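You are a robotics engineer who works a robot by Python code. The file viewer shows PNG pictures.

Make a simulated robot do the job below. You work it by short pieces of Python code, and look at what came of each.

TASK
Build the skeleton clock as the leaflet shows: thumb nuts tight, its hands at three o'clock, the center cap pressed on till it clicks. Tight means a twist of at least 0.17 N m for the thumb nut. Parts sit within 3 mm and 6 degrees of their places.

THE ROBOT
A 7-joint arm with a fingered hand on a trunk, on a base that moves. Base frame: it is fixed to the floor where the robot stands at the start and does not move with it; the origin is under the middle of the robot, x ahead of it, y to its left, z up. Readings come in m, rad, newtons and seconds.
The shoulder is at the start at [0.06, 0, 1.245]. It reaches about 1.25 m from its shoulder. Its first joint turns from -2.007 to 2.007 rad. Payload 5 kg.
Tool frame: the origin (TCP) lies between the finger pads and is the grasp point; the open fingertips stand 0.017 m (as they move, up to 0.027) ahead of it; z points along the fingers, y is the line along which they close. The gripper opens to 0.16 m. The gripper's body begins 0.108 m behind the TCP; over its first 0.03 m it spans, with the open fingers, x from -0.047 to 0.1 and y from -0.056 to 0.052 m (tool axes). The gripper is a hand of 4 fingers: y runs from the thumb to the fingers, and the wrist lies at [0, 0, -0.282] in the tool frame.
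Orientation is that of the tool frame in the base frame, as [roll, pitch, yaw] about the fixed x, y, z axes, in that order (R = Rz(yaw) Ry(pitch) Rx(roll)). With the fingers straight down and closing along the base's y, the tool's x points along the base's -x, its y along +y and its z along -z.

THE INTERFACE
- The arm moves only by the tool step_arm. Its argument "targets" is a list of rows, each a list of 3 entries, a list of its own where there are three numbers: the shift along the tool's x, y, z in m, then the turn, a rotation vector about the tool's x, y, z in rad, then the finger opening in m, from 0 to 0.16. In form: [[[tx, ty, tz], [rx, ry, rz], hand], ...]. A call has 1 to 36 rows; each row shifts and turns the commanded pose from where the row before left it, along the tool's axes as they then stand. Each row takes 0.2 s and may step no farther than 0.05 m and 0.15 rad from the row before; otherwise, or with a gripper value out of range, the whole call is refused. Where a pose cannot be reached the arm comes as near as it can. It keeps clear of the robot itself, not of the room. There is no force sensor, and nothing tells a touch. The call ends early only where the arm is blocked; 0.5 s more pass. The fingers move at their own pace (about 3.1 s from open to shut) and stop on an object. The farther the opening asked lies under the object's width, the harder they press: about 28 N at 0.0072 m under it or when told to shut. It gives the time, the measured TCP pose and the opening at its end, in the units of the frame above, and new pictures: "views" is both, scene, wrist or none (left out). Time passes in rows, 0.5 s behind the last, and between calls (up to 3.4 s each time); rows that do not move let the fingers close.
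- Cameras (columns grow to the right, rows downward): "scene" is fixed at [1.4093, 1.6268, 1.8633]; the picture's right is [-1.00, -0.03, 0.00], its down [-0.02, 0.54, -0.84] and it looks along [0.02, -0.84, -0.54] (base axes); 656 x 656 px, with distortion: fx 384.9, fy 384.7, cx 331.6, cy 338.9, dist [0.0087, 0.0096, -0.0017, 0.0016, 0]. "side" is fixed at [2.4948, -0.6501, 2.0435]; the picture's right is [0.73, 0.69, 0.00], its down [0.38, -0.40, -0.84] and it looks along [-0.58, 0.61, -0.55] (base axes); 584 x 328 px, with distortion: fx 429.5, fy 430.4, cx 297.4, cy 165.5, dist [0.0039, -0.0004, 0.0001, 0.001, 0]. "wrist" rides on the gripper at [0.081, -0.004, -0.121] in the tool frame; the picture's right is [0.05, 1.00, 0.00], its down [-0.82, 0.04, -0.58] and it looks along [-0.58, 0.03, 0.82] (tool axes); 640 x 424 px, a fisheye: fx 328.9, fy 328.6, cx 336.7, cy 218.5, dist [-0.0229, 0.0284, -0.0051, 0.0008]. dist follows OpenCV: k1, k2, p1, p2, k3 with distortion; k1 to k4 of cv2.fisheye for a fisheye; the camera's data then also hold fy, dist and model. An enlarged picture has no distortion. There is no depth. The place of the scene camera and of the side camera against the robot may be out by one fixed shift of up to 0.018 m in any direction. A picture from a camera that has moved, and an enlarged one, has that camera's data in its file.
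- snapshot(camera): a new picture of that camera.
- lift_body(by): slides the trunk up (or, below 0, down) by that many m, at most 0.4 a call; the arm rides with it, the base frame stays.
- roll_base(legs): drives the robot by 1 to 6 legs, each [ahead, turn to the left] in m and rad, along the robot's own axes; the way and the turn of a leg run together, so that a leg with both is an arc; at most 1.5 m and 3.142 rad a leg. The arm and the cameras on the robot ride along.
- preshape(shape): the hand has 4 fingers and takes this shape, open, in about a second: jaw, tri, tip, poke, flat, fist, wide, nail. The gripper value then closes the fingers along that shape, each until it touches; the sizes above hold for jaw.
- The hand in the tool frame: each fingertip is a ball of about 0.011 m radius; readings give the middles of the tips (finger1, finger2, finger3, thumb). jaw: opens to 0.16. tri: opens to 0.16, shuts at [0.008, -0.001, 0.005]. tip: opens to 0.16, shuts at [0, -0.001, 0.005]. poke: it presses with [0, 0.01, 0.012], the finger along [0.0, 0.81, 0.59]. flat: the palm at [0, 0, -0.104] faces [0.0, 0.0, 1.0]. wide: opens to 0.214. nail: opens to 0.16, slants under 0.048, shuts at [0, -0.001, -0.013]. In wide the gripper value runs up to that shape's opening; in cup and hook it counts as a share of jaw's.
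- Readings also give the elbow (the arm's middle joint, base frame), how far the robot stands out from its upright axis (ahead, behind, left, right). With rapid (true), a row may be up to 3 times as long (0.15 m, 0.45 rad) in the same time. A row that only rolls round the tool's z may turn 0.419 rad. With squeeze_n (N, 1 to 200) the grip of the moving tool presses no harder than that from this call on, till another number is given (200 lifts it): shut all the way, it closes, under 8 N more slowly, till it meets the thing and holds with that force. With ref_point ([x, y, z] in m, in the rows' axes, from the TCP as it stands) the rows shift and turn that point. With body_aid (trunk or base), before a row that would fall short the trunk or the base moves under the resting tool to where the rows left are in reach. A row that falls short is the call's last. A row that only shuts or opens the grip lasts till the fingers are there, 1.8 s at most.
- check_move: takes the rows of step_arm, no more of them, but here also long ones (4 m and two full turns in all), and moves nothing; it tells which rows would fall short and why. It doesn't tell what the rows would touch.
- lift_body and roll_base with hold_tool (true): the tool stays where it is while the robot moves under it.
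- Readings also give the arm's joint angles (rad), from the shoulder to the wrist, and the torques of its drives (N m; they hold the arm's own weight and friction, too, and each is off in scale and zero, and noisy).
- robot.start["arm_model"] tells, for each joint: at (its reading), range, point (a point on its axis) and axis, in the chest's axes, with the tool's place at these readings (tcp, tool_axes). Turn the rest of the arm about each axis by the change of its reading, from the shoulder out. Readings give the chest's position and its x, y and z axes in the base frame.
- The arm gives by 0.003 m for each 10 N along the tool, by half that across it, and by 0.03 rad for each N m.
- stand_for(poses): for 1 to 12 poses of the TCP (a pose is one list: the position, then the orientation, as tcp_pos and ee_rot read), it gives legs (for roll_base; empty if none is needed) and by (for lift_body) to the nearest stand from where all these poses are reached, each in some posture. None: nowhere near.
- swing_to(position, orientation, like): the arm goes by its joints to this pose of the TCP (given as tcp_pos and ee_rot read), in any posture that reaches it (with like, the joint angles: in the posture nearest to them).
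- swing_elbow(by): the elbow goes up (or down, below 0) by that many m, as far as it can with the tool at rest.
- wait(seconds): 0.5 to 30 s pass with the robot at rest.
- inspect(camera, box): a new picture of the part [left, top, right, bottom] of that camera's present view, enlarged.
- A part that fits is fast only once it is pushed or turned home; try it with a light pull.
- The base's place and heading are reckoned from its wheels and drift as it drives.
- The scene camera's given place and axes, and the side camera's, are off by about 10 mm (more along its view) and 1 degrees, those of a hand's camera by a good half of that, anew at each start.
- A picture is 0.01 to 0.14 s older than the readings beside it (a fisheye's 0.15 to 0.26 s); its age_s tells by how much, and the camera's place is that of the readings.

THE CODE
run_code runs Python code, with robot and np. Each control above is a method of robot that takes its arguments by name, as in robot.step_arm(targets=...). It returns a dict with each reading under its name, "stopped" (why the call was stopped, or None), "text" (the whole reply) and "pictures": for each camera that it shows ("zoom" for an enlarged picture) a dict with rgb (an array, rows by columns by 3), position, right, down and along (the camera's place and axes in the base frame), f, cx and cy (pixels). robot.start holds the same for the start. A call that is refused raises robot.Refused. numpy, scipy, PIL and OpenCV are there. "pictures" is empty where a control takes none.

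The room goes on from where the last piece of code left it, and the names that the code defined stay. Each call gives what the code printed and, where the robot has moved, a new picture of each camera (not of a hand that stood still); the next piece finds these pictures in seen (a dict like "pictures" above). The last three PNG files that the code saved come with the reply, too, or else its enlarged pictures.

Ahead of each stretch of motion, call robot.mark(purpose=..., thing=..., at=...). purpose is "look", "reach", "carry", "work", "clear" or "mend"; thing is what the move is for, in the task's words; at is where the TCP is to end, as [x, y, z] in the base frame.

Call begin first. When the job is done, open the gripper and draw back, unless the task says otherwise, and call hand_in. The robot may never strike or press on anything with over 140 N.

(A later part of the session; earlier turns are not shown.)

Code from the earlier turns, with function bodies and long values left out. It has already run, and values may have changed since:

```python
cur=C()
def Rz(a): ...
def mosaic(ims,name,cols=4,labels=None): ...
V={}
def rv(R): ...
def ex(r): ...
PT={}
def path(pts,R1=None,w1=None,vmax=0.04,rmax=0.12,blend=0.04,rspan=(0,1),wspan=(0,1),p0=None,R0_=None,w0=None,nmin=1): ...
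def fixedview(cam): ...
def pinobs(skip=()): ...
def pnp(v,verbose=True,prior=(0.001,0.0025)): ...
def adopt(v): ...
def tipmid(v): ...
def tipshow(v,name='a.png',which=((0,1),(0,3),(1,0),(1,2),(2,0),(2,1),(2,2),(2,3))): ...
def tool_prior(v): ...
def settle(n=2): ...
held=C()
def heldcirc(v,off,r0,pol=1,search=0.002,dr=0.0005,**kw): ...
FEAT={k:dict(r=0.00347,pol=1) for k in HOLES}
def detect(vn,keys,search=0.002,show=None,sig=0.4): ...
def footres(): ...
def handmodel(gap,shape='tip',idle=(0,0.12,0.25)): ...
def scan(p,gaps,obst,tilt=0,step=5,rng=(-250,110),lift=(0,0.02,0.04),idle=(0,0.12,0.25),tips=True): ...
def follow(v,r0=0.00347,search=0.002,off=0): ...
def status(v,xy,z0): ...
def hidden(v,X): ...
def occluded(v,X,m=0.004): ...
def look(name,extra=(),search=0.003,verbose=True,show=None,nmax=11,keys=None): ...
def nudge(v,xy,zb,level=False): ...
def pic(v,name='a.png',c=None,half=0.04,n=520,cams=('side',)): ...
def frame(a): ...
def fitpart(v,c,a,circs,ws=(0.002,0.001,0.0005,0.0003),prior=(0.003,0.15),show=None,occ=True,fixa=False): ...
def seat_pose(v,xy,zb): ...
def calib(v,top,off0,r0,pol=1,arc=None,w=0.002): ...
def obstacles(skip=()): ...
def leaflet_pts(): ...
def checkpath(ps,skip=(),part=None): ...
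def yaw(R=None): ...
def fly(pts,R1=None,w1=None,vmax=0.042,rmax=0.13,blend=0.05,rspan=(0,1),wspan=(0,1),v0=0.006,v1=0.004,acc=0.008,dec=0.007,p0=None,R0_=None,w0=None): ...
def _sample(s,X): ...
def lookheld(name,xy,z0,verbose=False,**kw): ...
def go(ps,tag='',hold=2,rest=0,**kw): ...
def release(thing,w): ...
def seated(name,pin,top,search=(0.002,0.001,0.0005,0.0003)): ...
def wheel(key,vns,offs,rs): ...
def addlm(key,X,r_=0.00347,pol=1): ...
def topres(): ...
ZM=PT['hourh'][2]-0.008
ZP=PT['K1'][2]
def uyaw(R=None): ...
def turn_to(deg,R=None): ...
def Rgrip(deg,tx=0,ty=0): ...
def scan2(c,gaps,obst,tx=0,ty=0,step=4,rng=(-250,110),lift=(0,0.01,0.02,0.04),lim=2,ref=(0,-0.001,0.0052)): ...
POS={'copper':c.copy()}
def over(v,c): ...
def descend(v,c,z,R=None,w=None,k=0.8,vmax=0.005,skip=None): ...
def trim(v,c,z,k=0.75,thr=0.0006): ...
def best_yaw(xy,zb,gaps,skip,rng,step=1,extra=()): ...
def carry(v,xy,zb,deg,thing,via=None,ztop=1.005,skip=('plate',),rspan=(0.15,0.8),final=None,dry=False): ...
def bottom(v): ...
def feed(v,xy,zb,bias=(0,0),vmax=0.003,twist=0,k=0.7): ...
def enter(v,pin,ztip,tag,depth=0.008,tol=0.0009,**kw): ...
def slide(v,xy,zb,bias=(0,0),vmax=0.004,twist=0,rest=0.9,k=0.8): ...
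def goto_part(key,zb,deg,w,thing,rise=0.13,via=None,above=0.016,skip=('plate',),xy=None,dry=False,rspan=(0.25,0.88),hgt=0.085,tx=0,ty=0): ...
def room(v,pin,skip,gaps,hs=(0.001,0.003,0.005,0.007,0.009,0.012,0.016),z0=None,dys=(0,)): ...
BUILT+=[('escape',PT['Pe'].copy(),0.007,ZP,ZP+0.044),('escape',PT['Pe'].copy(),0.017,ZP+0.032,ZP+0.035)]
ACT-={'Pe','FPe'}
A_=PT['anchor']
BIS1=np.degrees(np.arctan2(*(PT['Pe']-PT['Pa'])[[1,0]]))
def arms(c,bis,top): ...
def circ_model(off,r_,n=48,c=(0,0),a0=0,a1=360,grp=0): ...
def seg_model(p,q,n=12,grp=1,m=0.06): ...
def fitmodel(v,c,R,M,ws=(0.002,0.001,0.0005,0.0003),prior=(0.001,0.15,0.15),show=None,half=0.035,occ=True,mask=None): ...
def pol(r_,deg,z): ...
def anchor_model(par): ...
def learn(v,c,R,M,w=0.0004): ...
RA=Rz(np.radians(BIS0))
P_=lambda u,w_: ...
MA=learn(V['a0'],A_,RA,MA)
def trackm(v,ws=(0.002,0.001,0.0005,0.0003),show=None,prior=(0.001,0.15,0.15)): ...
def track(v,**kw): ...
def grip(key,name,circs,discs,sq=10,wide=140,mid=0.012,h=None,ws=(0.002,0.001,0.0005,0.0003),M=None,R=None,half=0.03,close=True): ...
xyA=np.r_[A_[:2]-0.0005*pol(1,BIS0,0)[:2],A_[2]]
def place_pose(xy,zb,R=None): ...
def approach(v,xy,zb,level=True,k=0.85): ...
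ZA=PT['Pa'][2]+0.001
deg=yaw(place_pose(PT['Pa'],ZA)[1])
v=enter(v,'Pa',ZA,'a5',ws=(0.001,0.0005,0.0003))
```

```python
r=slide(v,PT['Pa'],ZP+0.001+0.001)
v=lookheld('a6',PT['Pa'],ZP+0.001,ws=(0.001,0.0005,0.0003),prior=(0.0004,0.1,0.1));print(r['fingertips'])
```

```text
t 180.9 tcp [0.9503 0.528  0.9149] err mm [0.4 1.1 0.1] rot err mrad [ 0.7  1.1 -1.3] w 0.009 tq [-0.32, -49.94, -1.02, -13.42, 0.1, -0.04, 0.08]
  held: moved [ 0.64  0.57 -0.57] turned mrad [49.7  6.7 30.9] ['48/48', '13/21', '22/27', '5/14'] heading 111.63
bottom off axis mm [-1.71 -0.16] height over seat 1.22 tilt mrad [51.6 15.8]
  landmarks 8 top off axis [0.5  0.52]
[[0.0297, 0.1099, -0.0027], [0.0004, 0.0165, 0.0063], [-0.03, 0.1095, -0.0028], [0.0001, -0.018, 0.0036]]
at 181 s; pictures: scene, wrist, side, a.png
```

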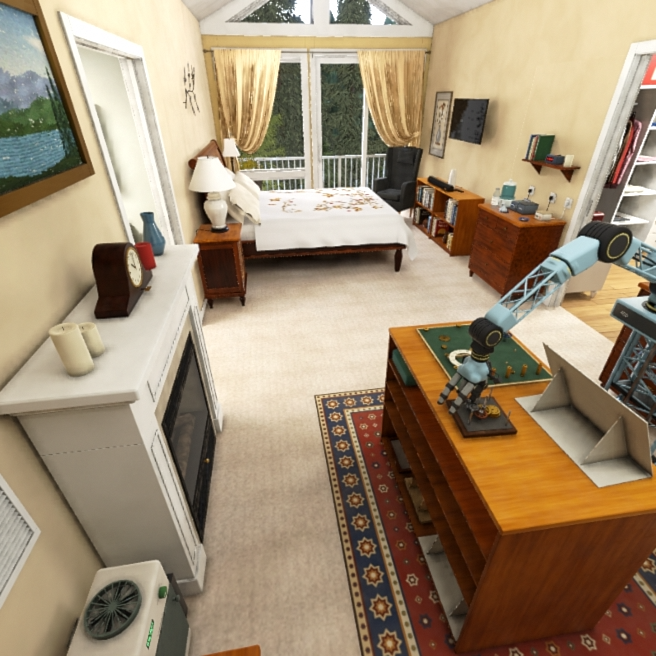

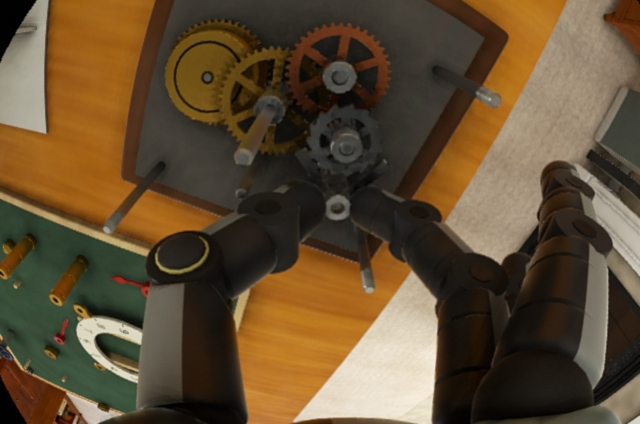

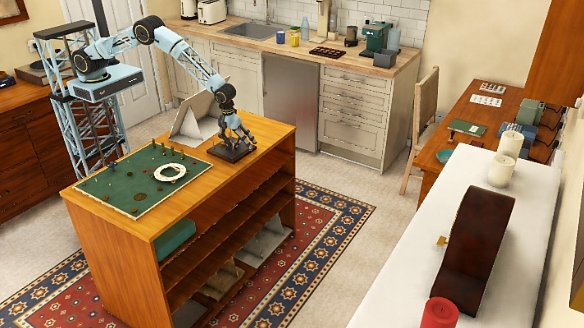

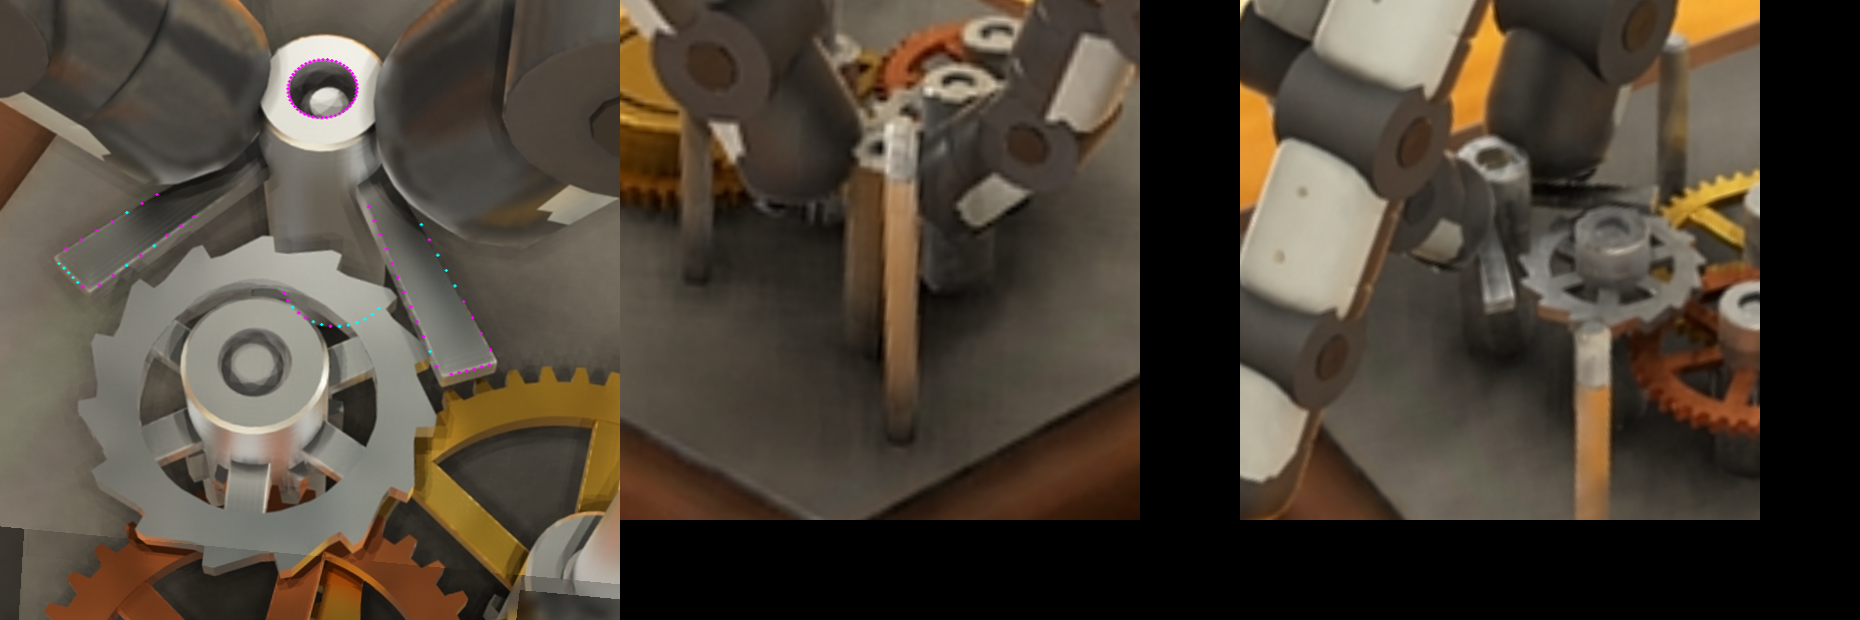

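```python
r=release('anchor',0.022)
def seatedm(name,pin,top,M,head,half=0.034,wide=150,ws=(0.002,0.001,0.0005,0.0003),prior=(0.001,0.004,0.1),v=None,mid=0.01):
    c0=np.r_[PT[pin][:2],top]
    if v is None: v=look(name,extra=[c0],verbose=False)
    R0_=Rz(np.radians(head))
    if wide: v.shoot(c0+R0_@(M[:,:3].min(0)+M[:,:3].max(0))/2,wide)
    sh=[];c,R,info=fitmodel(v,c0,R0_,M,ws=ws,show=sh,prior=prior,half=half)
    print('let go: top off axis',np.round((c-PT[pin])[:2]*1e3,2),'top over plate',round((c[2]-ZP)*1e3,2),'heading',round(np.degrees(np.arctan2(R[1,0],R[0,0])),2),'want',round(head,2),'tilt',np.round(R[:2,2]*1e3,1),info)
    for cam in ('side','scene'):
        f=fixedview(cam);f.shoot(c);sh.append(f.virt(c-[0,0,0.01],0.06,620))
    mosaic(sh,'a.png',3);return v,c,R
v,c,R=seatedm('a7','Pa',ZP+0.044,MA,BIS1)
```

```text
t 183.0 tcp [0.9504 0.5281 0.915 ] err mm [0.5 1.2 0.2] rot err mrad [ 0.7  1.1 -1.3] w 0.0221 tq [-0.15, -49.32, -1.39, -13.04, 0.11, 0.13, 0.09]
let go: top off axis [-0.38 -0.3 ] top over plate 44.2 heading 112.05 want 113.45 tilt [11.   4.6] ['48/48', '23/26', '29/30']
at 183 s; pictures: scene, wrist, side, a.png
```

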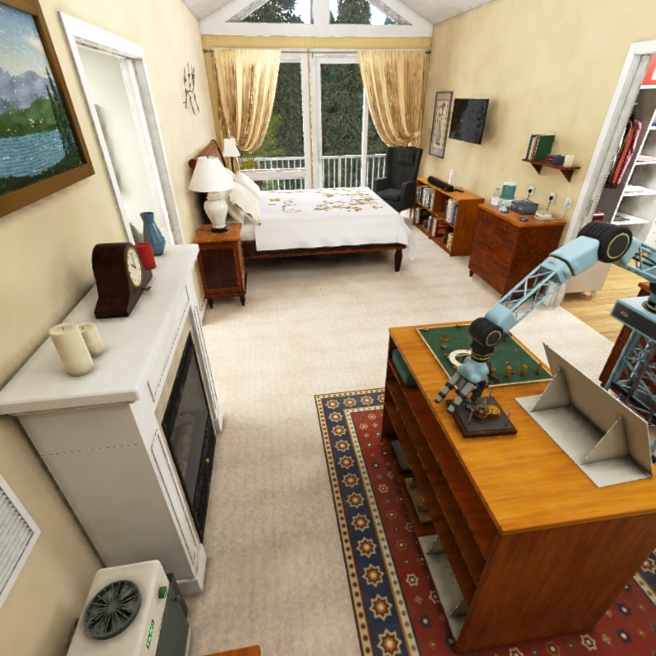

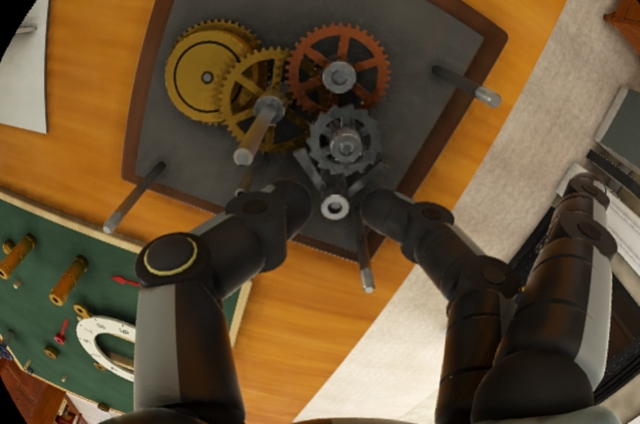

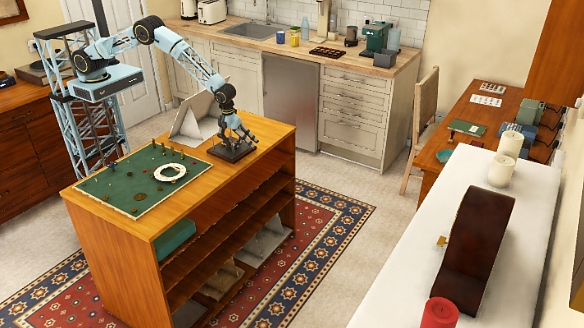

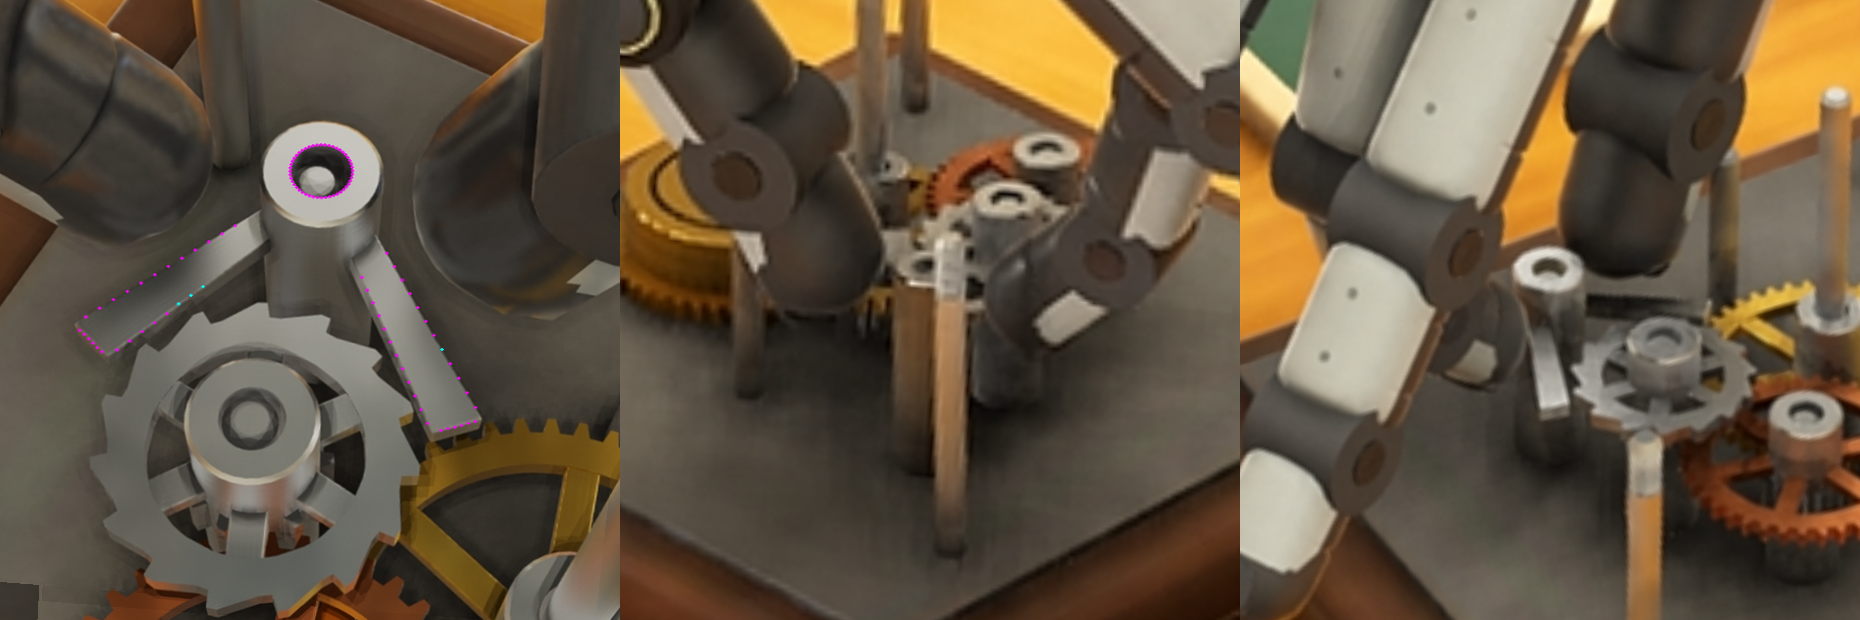

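```python
held.M=None;held.head=None
BUILT+=[('anchor',PT['Pa'].copy(),0.007,ZP,ZP+0.044)]+arms(PT['Pa'],112,ZP+0.044)
ACT-={'Pa','FPa'};addlm('Banchor',c);FEAT['Banchor']['pol']=0
for up_ in (0.001,0.004):
    print(up_,end=' ');scan2([*PT['Pb'][:2],ZP+0.001+0.0385+up_],(0.046,0.057),obstacles(['Pk','Pr','Pe','Pb','Pa']),tx=-0.03,lim=1.0,step=3)
zb=PT['blue'][2]-0.0105-0.0021
print('mat',end=' ');scan2([*PT['blue'][:2],zb],(0.046,0.064),obstacles(['blue']),tx=-0.03,step=12,lim=8)
```

```text
0.001 [(-136, 1.4, 'center'), (-133, 3.1, 'center'), (-130, 4.8, 'center'), (-127, 6.4, 'center'), (-124, 6.3, 'P1'), (-121, 4.1, 'P1'), (-118, 2.4, 'P1'), (-115, 1.5, 'P1'), (-112, 1.5, 'P1'), (-109, 2.5, 'P1'), (-106, 4.3, 'P1'), (-103, 3.4, 'P1'), (-100, 1.8, 'P1'), (41, 1.6, 'center'), (44, 1.3, 'P8'), (62, 5.8, 'P8'), (65, 8.7, 'center'), (68, 7.9, 'anchor'), (71, 6.0, 'anchor'), (74, 4.1, 'anchor'), (77, 2.2, 'anchor')]
0.004 [(-139, 1.1, 'center'), (-136, 2.6, 'center'), (-133, 4.2, 'center'), (-130, 5.8, 'center'), (-127, 7.4, 'center'), (-124, 7.8, 'P1'), (-121, 5.5, 'P1'), (-118, 3.9, 'P1'), (-115, 3.0, 'P1'), (-112, 3.1, 'P1'), (-109, 4.0, 'P1'), (-106, 5.6, 'P1'), (-103, 3.8, 'P1'), (-100, 2.1, 'P1'), (38, 1.4, 'center'), (41, 2.9, 'center'), (44, 1.5, 'P8'), (62, 5.8, 'P8'), (65, 9.8, 'anchor'), (68, 8.0, 'anchor'), (71, 6.2, 'anchor'), (74, 4.3, 'anchor'), (77, 2.3, 'anchor')]
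mat [(-250, 25.2, 'mat'), (-238, 25.2, 'mat'), (-226, 25.2, 'mat'), (-214, 25.2, 'mat'), (-202, 25.2, 'mat'), (-190, 25.2, 'mat'), (-178, 25.2, 'mat'), (-166, 25.2, 'mat'), (-154, 25.2, 'mat'), (-142, 25.2, 'mat'), (-130, 25.2, 'mat'), (-118, 25.2, 'mat'), (-106, 25.2, 'mat'), (-94, 20.0, 'nD'), (-82, 20.0, 'nD'), (-70, 23.6, 'nD'), (-58, 20.0, 'nD'), (-46, 20.0, 'nD'), (-34, 25.0, 'nD'), (-22, 25.2, 'mat'), (-10, 25.2, 'mat'), (2, 25.2, 'mat'), (14, 25.2, 'mat'), (26, 25.2, 'mat'), (38, 25.2, 'mat'), (50, 25.2, 'mat'), (62, 25.2, 'mat'), (74, 25.2, 'mat'), (86, 25.2, 'mat'), (98, 25.2, 'mat')]
at 183 s; pictures: none, as the robot has not moved
```

```python
def locate(v,key,circs,wide=140,mid=0.01):
    c=POS.get(key,PT[key])
    if wide: v.shoot(c-[0,0,mid],wide)
    c2,a,info=fitpart(v,c,np.array([0,0,1.]),circs,prior=(0.001,0.003));print('  part seen at',np.round((c2-c)*1e3,2),info);return c2
BC=[(0,0.00348,0,None),(0.0105,0.021,0,None)]
adopt(V['a7'])
r=goto_part('blue',zb,-126,0.064,'blue wheel',tx=-0.03,above=0.016,rise=0.11)
v=look('u0',extra=[PT['blue']],verbose=False);c=locate(v,'blue',BC);over(v,c)
r=descend(v,c,c[2]-0.0126,Rgrip(-126,-0.03),0.061)
v=look('u1',extra=[PT['blue']],verbose=False);c=locate(v,'blue',BC);d=over(v,c);pic(v,c=c-[0,0,0.01],half=0.05,cams=('side','scene'))
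```

```text
rows 23 least clearance mm 3.0 Pb row 0 leaflet 101
every row is in reach
t 189.3 tcp [0.6385 0.0177 0.9103] err mm [-0.8 -2.5 -1.1] rot err mrad [-1.7 -0.7 -0.5] w 0.0626 tq [-0.36, -33.29, -4.51, -6.3, 0.04, 0.12, 0.07]
[0.494, 0.66, -0.147, 2.185, 0.276, 0.288, -0.042]
  part seen at [-0.07 -0.07 -0.17] ['72/72 +0.014', '66/72 +0.006']
part off the pinch (tool x,y) mm [ 2.33 -0.29] pinch over top 3.74 balls (read) over top [4.8 3.1] tilt [ 26.3 -19.1]
t 191.7 tcp [0.64   0.0205 0.8948] err mm [ 1.   0.8 -0.4] rot err mrad [-1.7 -0.7 -0.5] w 0.0611 tq [-0.28, -34.05, -4.63, -6.0, 0.05, 0.11, 0.08]
  part seen at [ 0.01 -0.04 -0.02] ['72/72 -0.009', '65/72 -0.007']
part off the pinch (tool x,y) mm [-0.89 -1.06] pinch over top -13.15 balls (read) over top [-12.8 -13.1] tilt [ 25.9 -19.1]
at 192 s; pictures: scene, wrist, side, a.png
```

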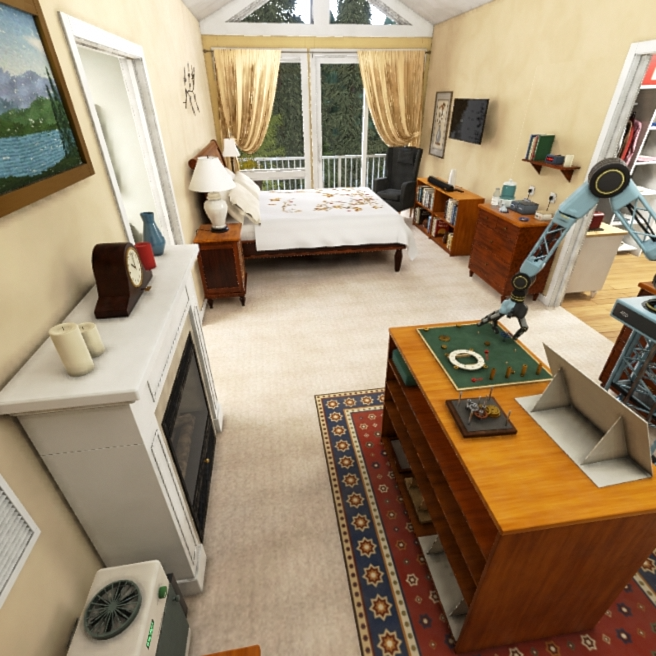

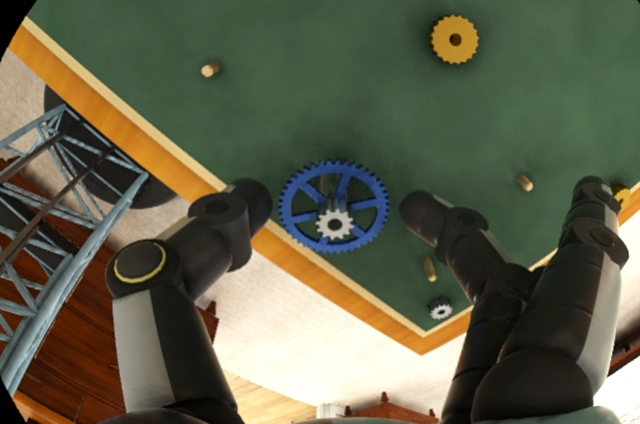

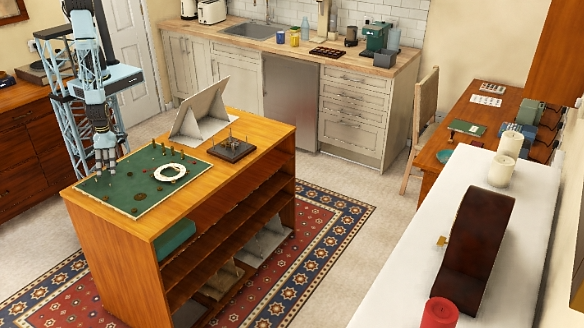

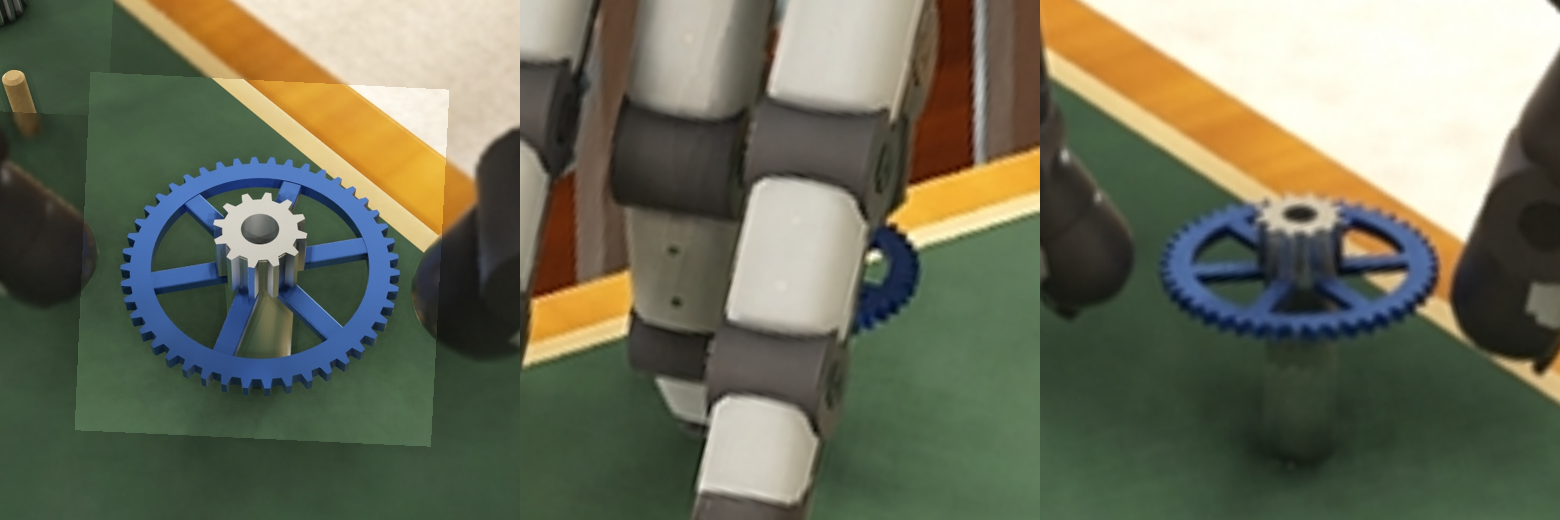

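```python
import inspect as _i
robot.mark(purpose='reach',thing='blue wheel',at=list(np.r_[c[:2],c[2]-0.0126]))
trim(V['u1'],c,c[2]-0.0126)
v=grip('blue','u2',BC,[(0,0.0085),(0.0105,0.027)],sq=7,wide=140,mid=0.01)
```

```text
t 192.9 tcp [0.6399 0.0218 0.896 ] err mm [0.3 1.6 0.6] rot err mrad [-0.3  0.9  0.5] w 0.0611 tq [-0.35, -33.85, -4.37, -5.76, 0.03, 0.12, 0.09]
t 195.0 tcp [0.6399 0.0218 0.8957] err mm [0.3 1.6 0.3] rot err mrad [-0.3  0.9  0.5] w 0.0451 tq [-0.14, -34.19, -4.29, -5.94, 0.01, 0.14, 0.09]
[[0.0294, 0.1018, 0.0023], [0.0005, 0.0323, 0.006], [-0.03, 0.1006, 0.0022], [-0.0006, -0.0369, 0.004]]
  held: moved [-0.21 -0.63 -0.  ] turned mrad [-12.1  -3.3] ['72/72 -0.006', '67/72 -0.006']
bottom off axis mm [-0.13  0.6 ] height over seat -0.01 tilt mrad [-9.8 -7.8]
  top in tool [-1.07 -0.62 -6.77]
at 195 s; pictures: scene, wrist, side, a.png
```

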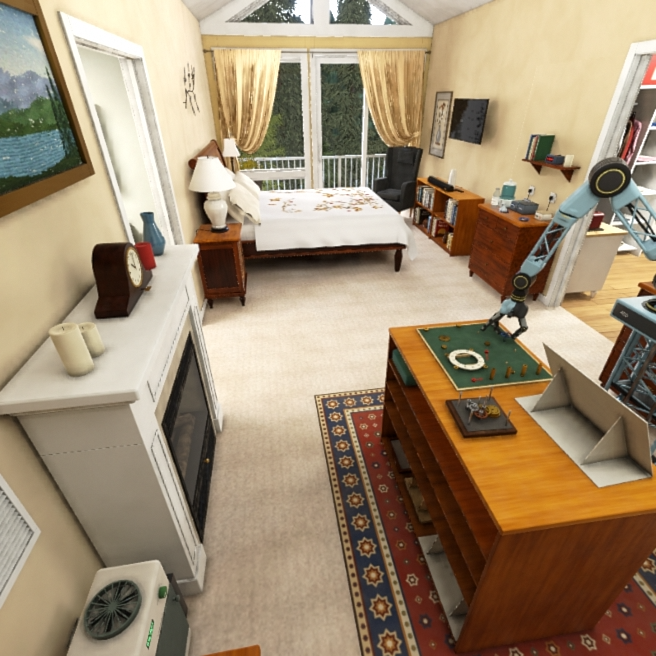

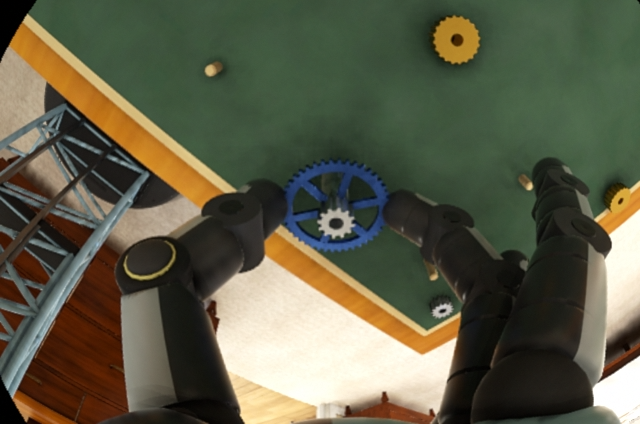

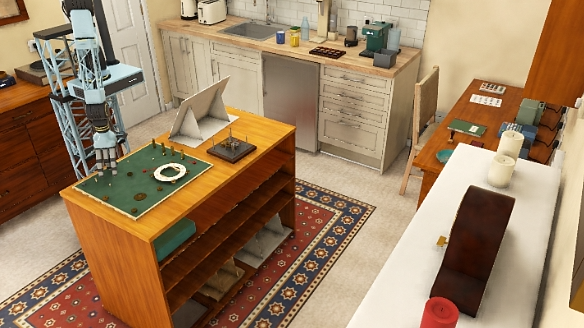

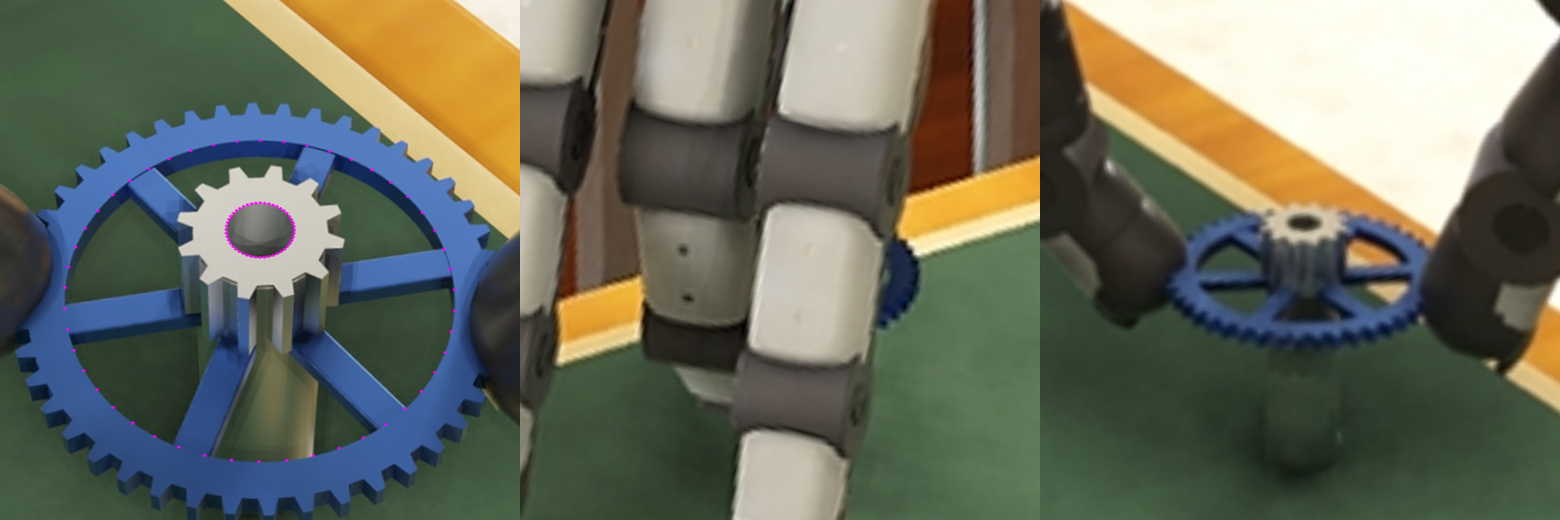

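```python
deg=best_yaw(PT['Pb'],ZP+0.002,(0.046,0.057),['Pk','Pr','Pe','Pb','Pa'],(-134,-118))
adopt(v)
robot.mark(purpose='carry',thing='blue wheel',at=list(np.r_[PT['Pb'][:2],ZP+0.04]))
r=go(path([cur.p+[0,0,0.012]],vmax=0.004),'lift',hold=0,rest=1.0)
v=lookheld('u3',PT['blue'],ZM)
```

```text
[(-125.0, 6.7, 'P1'), (-126.0, 6.3, 'center'), (-124.0, 5.9, 'P1'), (-127.0, 5.7, 'center'), (-128.0, 5.2, 'center')]
t 197.1 tcp [0.6396 0.0203 0.9087] err mm [ 0.  -0.7  0.7] rot err mrad [-0.1  1.2  0.4] w 0.0451 tq [-0.56, -33.7, -4.58, -6.5, 0.0, 0.07, 0.08]
  held: moved [-0.   -0.01 -0.05] turned mrad [-5.6 -0. ] ['72/72 -0.005', '67/72 -0.005']
bottom off axis mm [0.94 0.77] height over seat 12.28 tilt mrad [-13.8 -12. ]
  landmarks 3 top off axis [0.23 0.16]
at 197 s; pictures: scene, wrist, side, a.png
```

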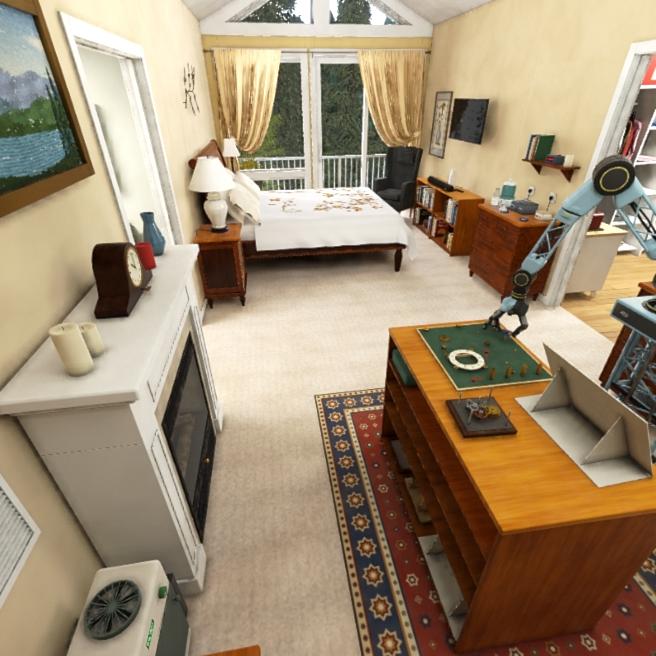

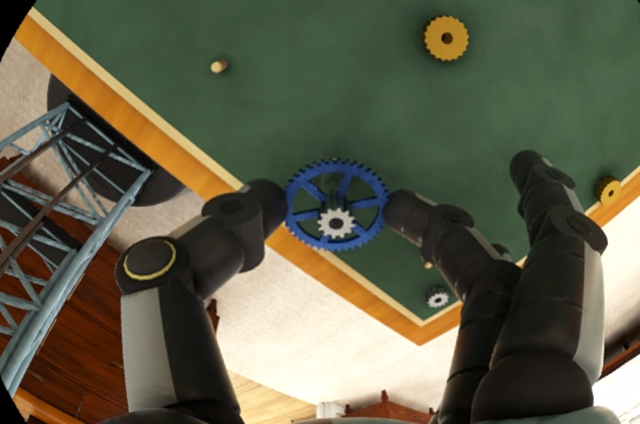

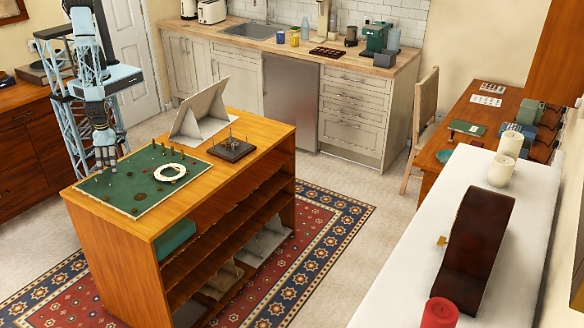

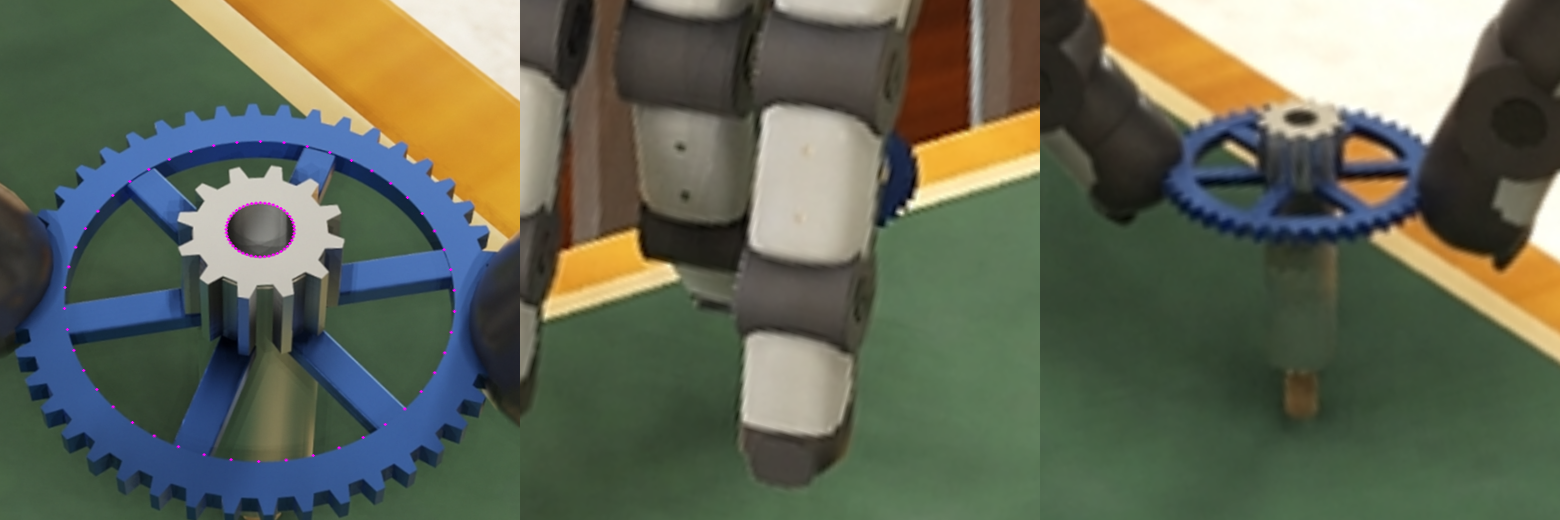

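```python
ZB=PT['Pb'][2]+0.001
r=carry(v,PT['Pb'],ZB+0.007,-125.5,'blue wheel',via=[[0.86,0.30,1.03]],ztop=1.03)
if r: v=lookheld('u4',PT['Pb'],ZB,verbose=True)
```

```text
rows 25 least clearance mm 12.3 Pc row 24 leaflet 132
every row is in reach
t 203.8 tcp [0.9068 0.5152 0.9689] err mm [-0.9  0.9  0.1] rot err mrad [6.6 0.9 4. ] w 0.0451 tq [-0.14, -46.97, -7.5, -12.84, -0.09, 0.18, 0.1]
[-0.316, 0.934, -0.244, 1.37, 0.22, 0.871, 0.843]
u4 pnp {'TPc': 0.2, 'Pc': 0.1, 'P1': 0.6, 'Bescape': 0.9, 'Bcopper': 0.3, 'TPk': 0.1, 'Banchor': 1.1, 'P8': 0.2, 'TPa': 2.5, 'P4': 0.7} 
  true-read [ 0.  -0.2 -0.  -0.6  0.1  0.5] sd [0.07 0.07 0.1  1.15 1.22 0.61] 
  true [0.9061 0.5147 0.9691] true-cmd [-1.62  0.35  0.31  6.34  0.63  4.08]
  held: moved [-0.05  0.06 -0.01] turned mrad [-5.6 -0.7] ['72/72 -0.008', '66/72 -0.005']
bottom off axis mm [-1.44  0.77] height over seat 7.32 tilt mrad [ -3.1 -10.5]
  landmarks 10 top off axis [-1.6   0.23]
at 204 s; pictures: scene, wrist, side, a.png
```

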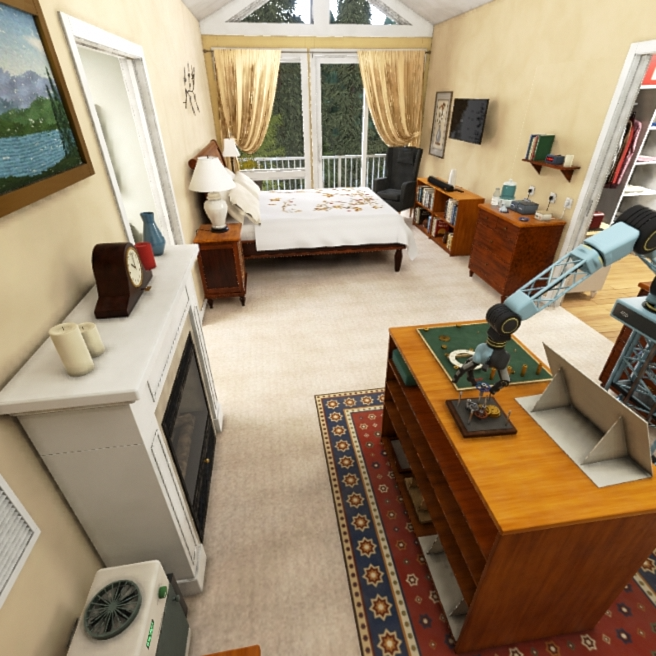

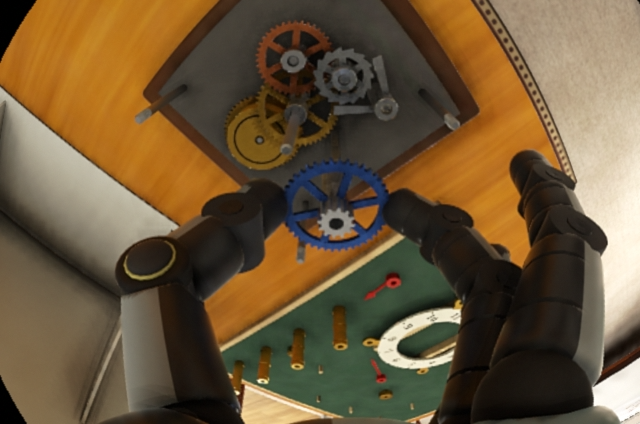

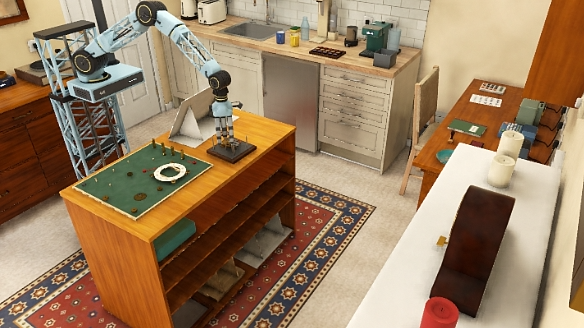

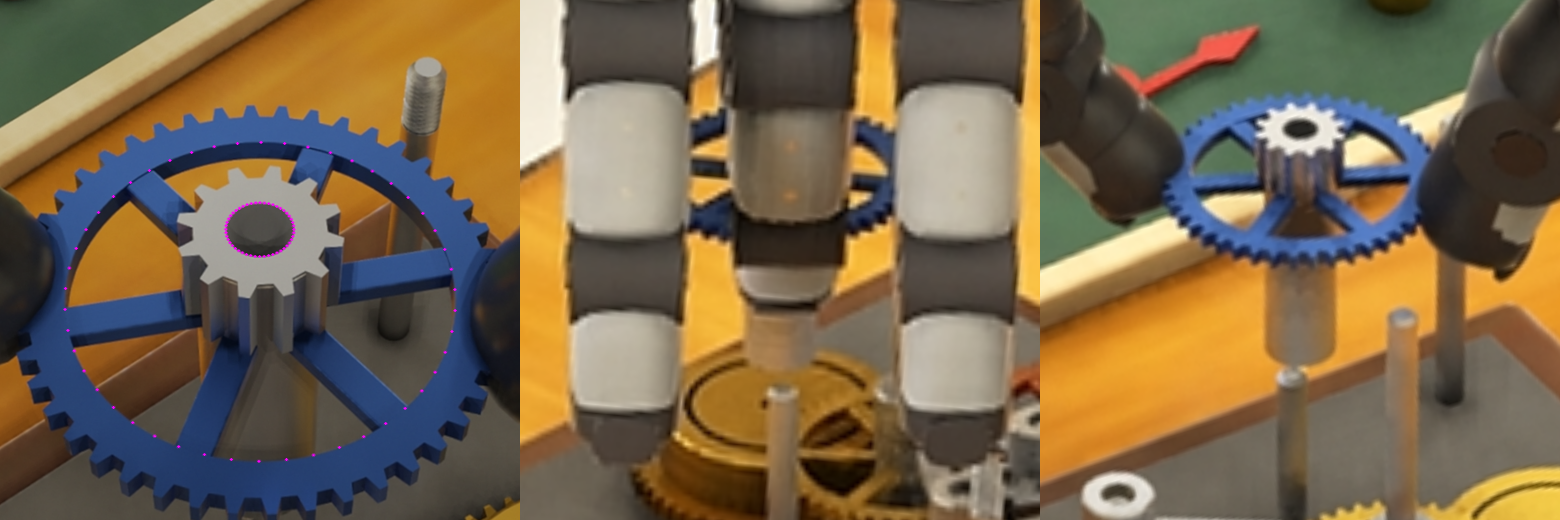

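```python
v=enter(v,'Pb',ZB,'u5')
room(v,'Pb',['Pk','Pr','Pe','Pb','Pa'],(0.046,0.057),dys=(-2,0,2))
```

```text
t 206.0 tcp [0.9065 0.5154 0.9642] err mm [-0.8  1.4 -0.1] rot err mrad [ 0.3  0.2 -0.1] w 0.0451 tq [-0.11, -47.16, -7.62, -12.86, -0.09, 0.17, 0.12]
  held: moved [-0.01  0.    0.01] turned mrad [-0.1  0. ] ['72/72 -0.008', '66/72 -0.007']
bottom off axis mm [-1.05  0.03] height over seat 1.83 tilt mrad [ -2.9 -10.5]
  landmarks 9 top off axis [-1.2  -0.51]
t 208.1 tcp [0.9084 0.5139 0.9638] err mm [ 1.  -0.   0.2] rot err mrad [ 0.4 -0.1  0.3] w 0.0451 tq [-0.18, -47.09, -7.43, -12.84, -0.06, 0.2, 0.06]
  held: moved [ 0.01 -0.   -0.01] turned mrad [0.1 0.1] ['72/72 -0.007', '66/72 -0.005']
bottom off axis mm [-0.11 -0.04] height over seat 1.68 tilt mrad [ -2.6 -10.1]
  landmarks 9 top off axis [-0.24 -0.56]
t 210.3 tcp [0.9078 0.5132 0.9547] err mm [ 0.3 -0.7  0.9] rot err mrad [ 0.8 -0.2  0.1] w 0.0451 tq [-0.09, -47.15, -7.91, -12.62, -0.15, 0.15, 0.11]
  held: moved [-0.25 -0.01  0.19] turned mrad [-15.6   1.6] ['72/72 -0.007', '66/72 -0.007']
bottom off axis mm [ 0.48 -0.14] height over seat -7.05 tilt mrad [-10.2 -24.5]
  landmarks 9 top off axis [-0.04 -1.39]
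-2 [(1, 5.4, 'center'), (3, 6.1, 'center'), (5, 6.9, 'center'), (7, 8.0, 'center'), (9, 8.1, 'Pc'), (12, 8.1, 'Pc'), (16, 8.1, 'Pc')]
0 [(1, 6.5, 'center'), (3, 7.2, 'center'), (5, 8.0, 'center'), (7, 8.9, 'center'), (9, 9.3, 'Pc'), (12, 9.3, 'Pc'), (16, 9.3, 'Pc')]
2 [(1, 5.2, 'P1'), (3, 6.3, 'P1'), (5, 7.2, 'P1'), (7, 8.3, 'P1'), (9, 9.4, 'P1'), (12, 10.5, 'Pc'), (16, 10.5, 'Pc')]
at 210 s; pictures: scene, wrist, side, a.png
```

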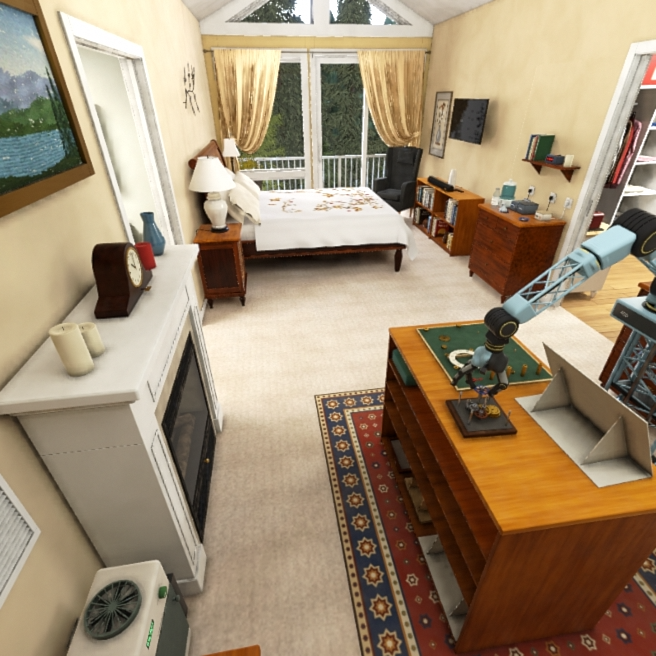

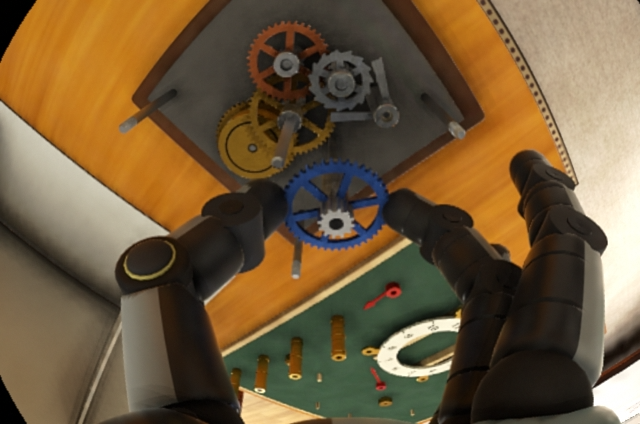

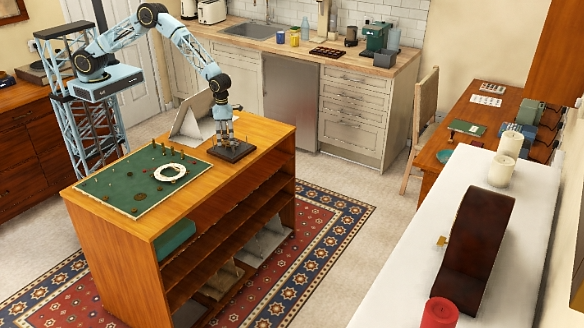

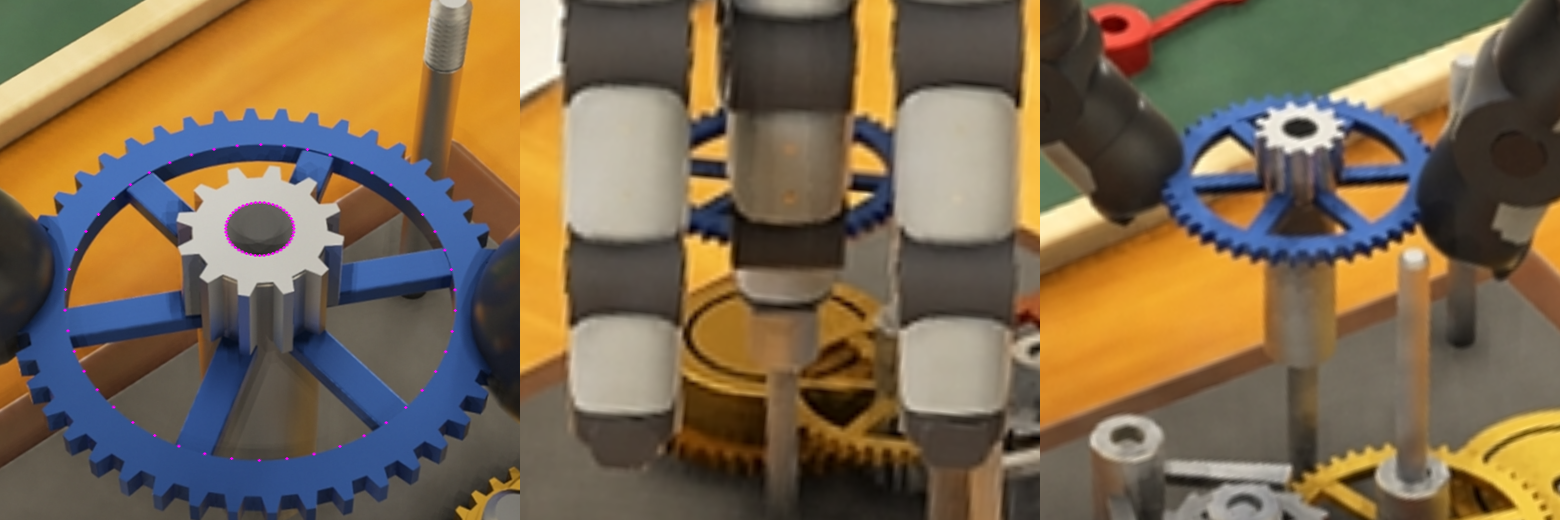

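```python
r=slide(v,PT['Pb'],ZP+0.0017)
v=lookheld('u6',PT['Pb'],ZP+0.001)
```

```text
t 214.1 tcp [0.909  0.5159 0.9123] err mm [ 1.3  1.7 -0.4] rot err mrad [ 0.  -0.2  0.5] w 0.0451 tq [-0.17, -48.62, -7.84, -12.27, -0.19, 0.0, 0.12]
  held: moved [ 0.22  0.11 -0.11] turned mrad [21.3 -0.3] ['72/72 -0.006', '63/69 -0.004']
bottom off axis mm [0.45 0.34] height over seat 0.08 tilt mrad [ 1.6 -6.1]
  landmarks 9 top off axis [0.53 0.03]
at 214 s; pictures: scene, wrist, side, a.png
```

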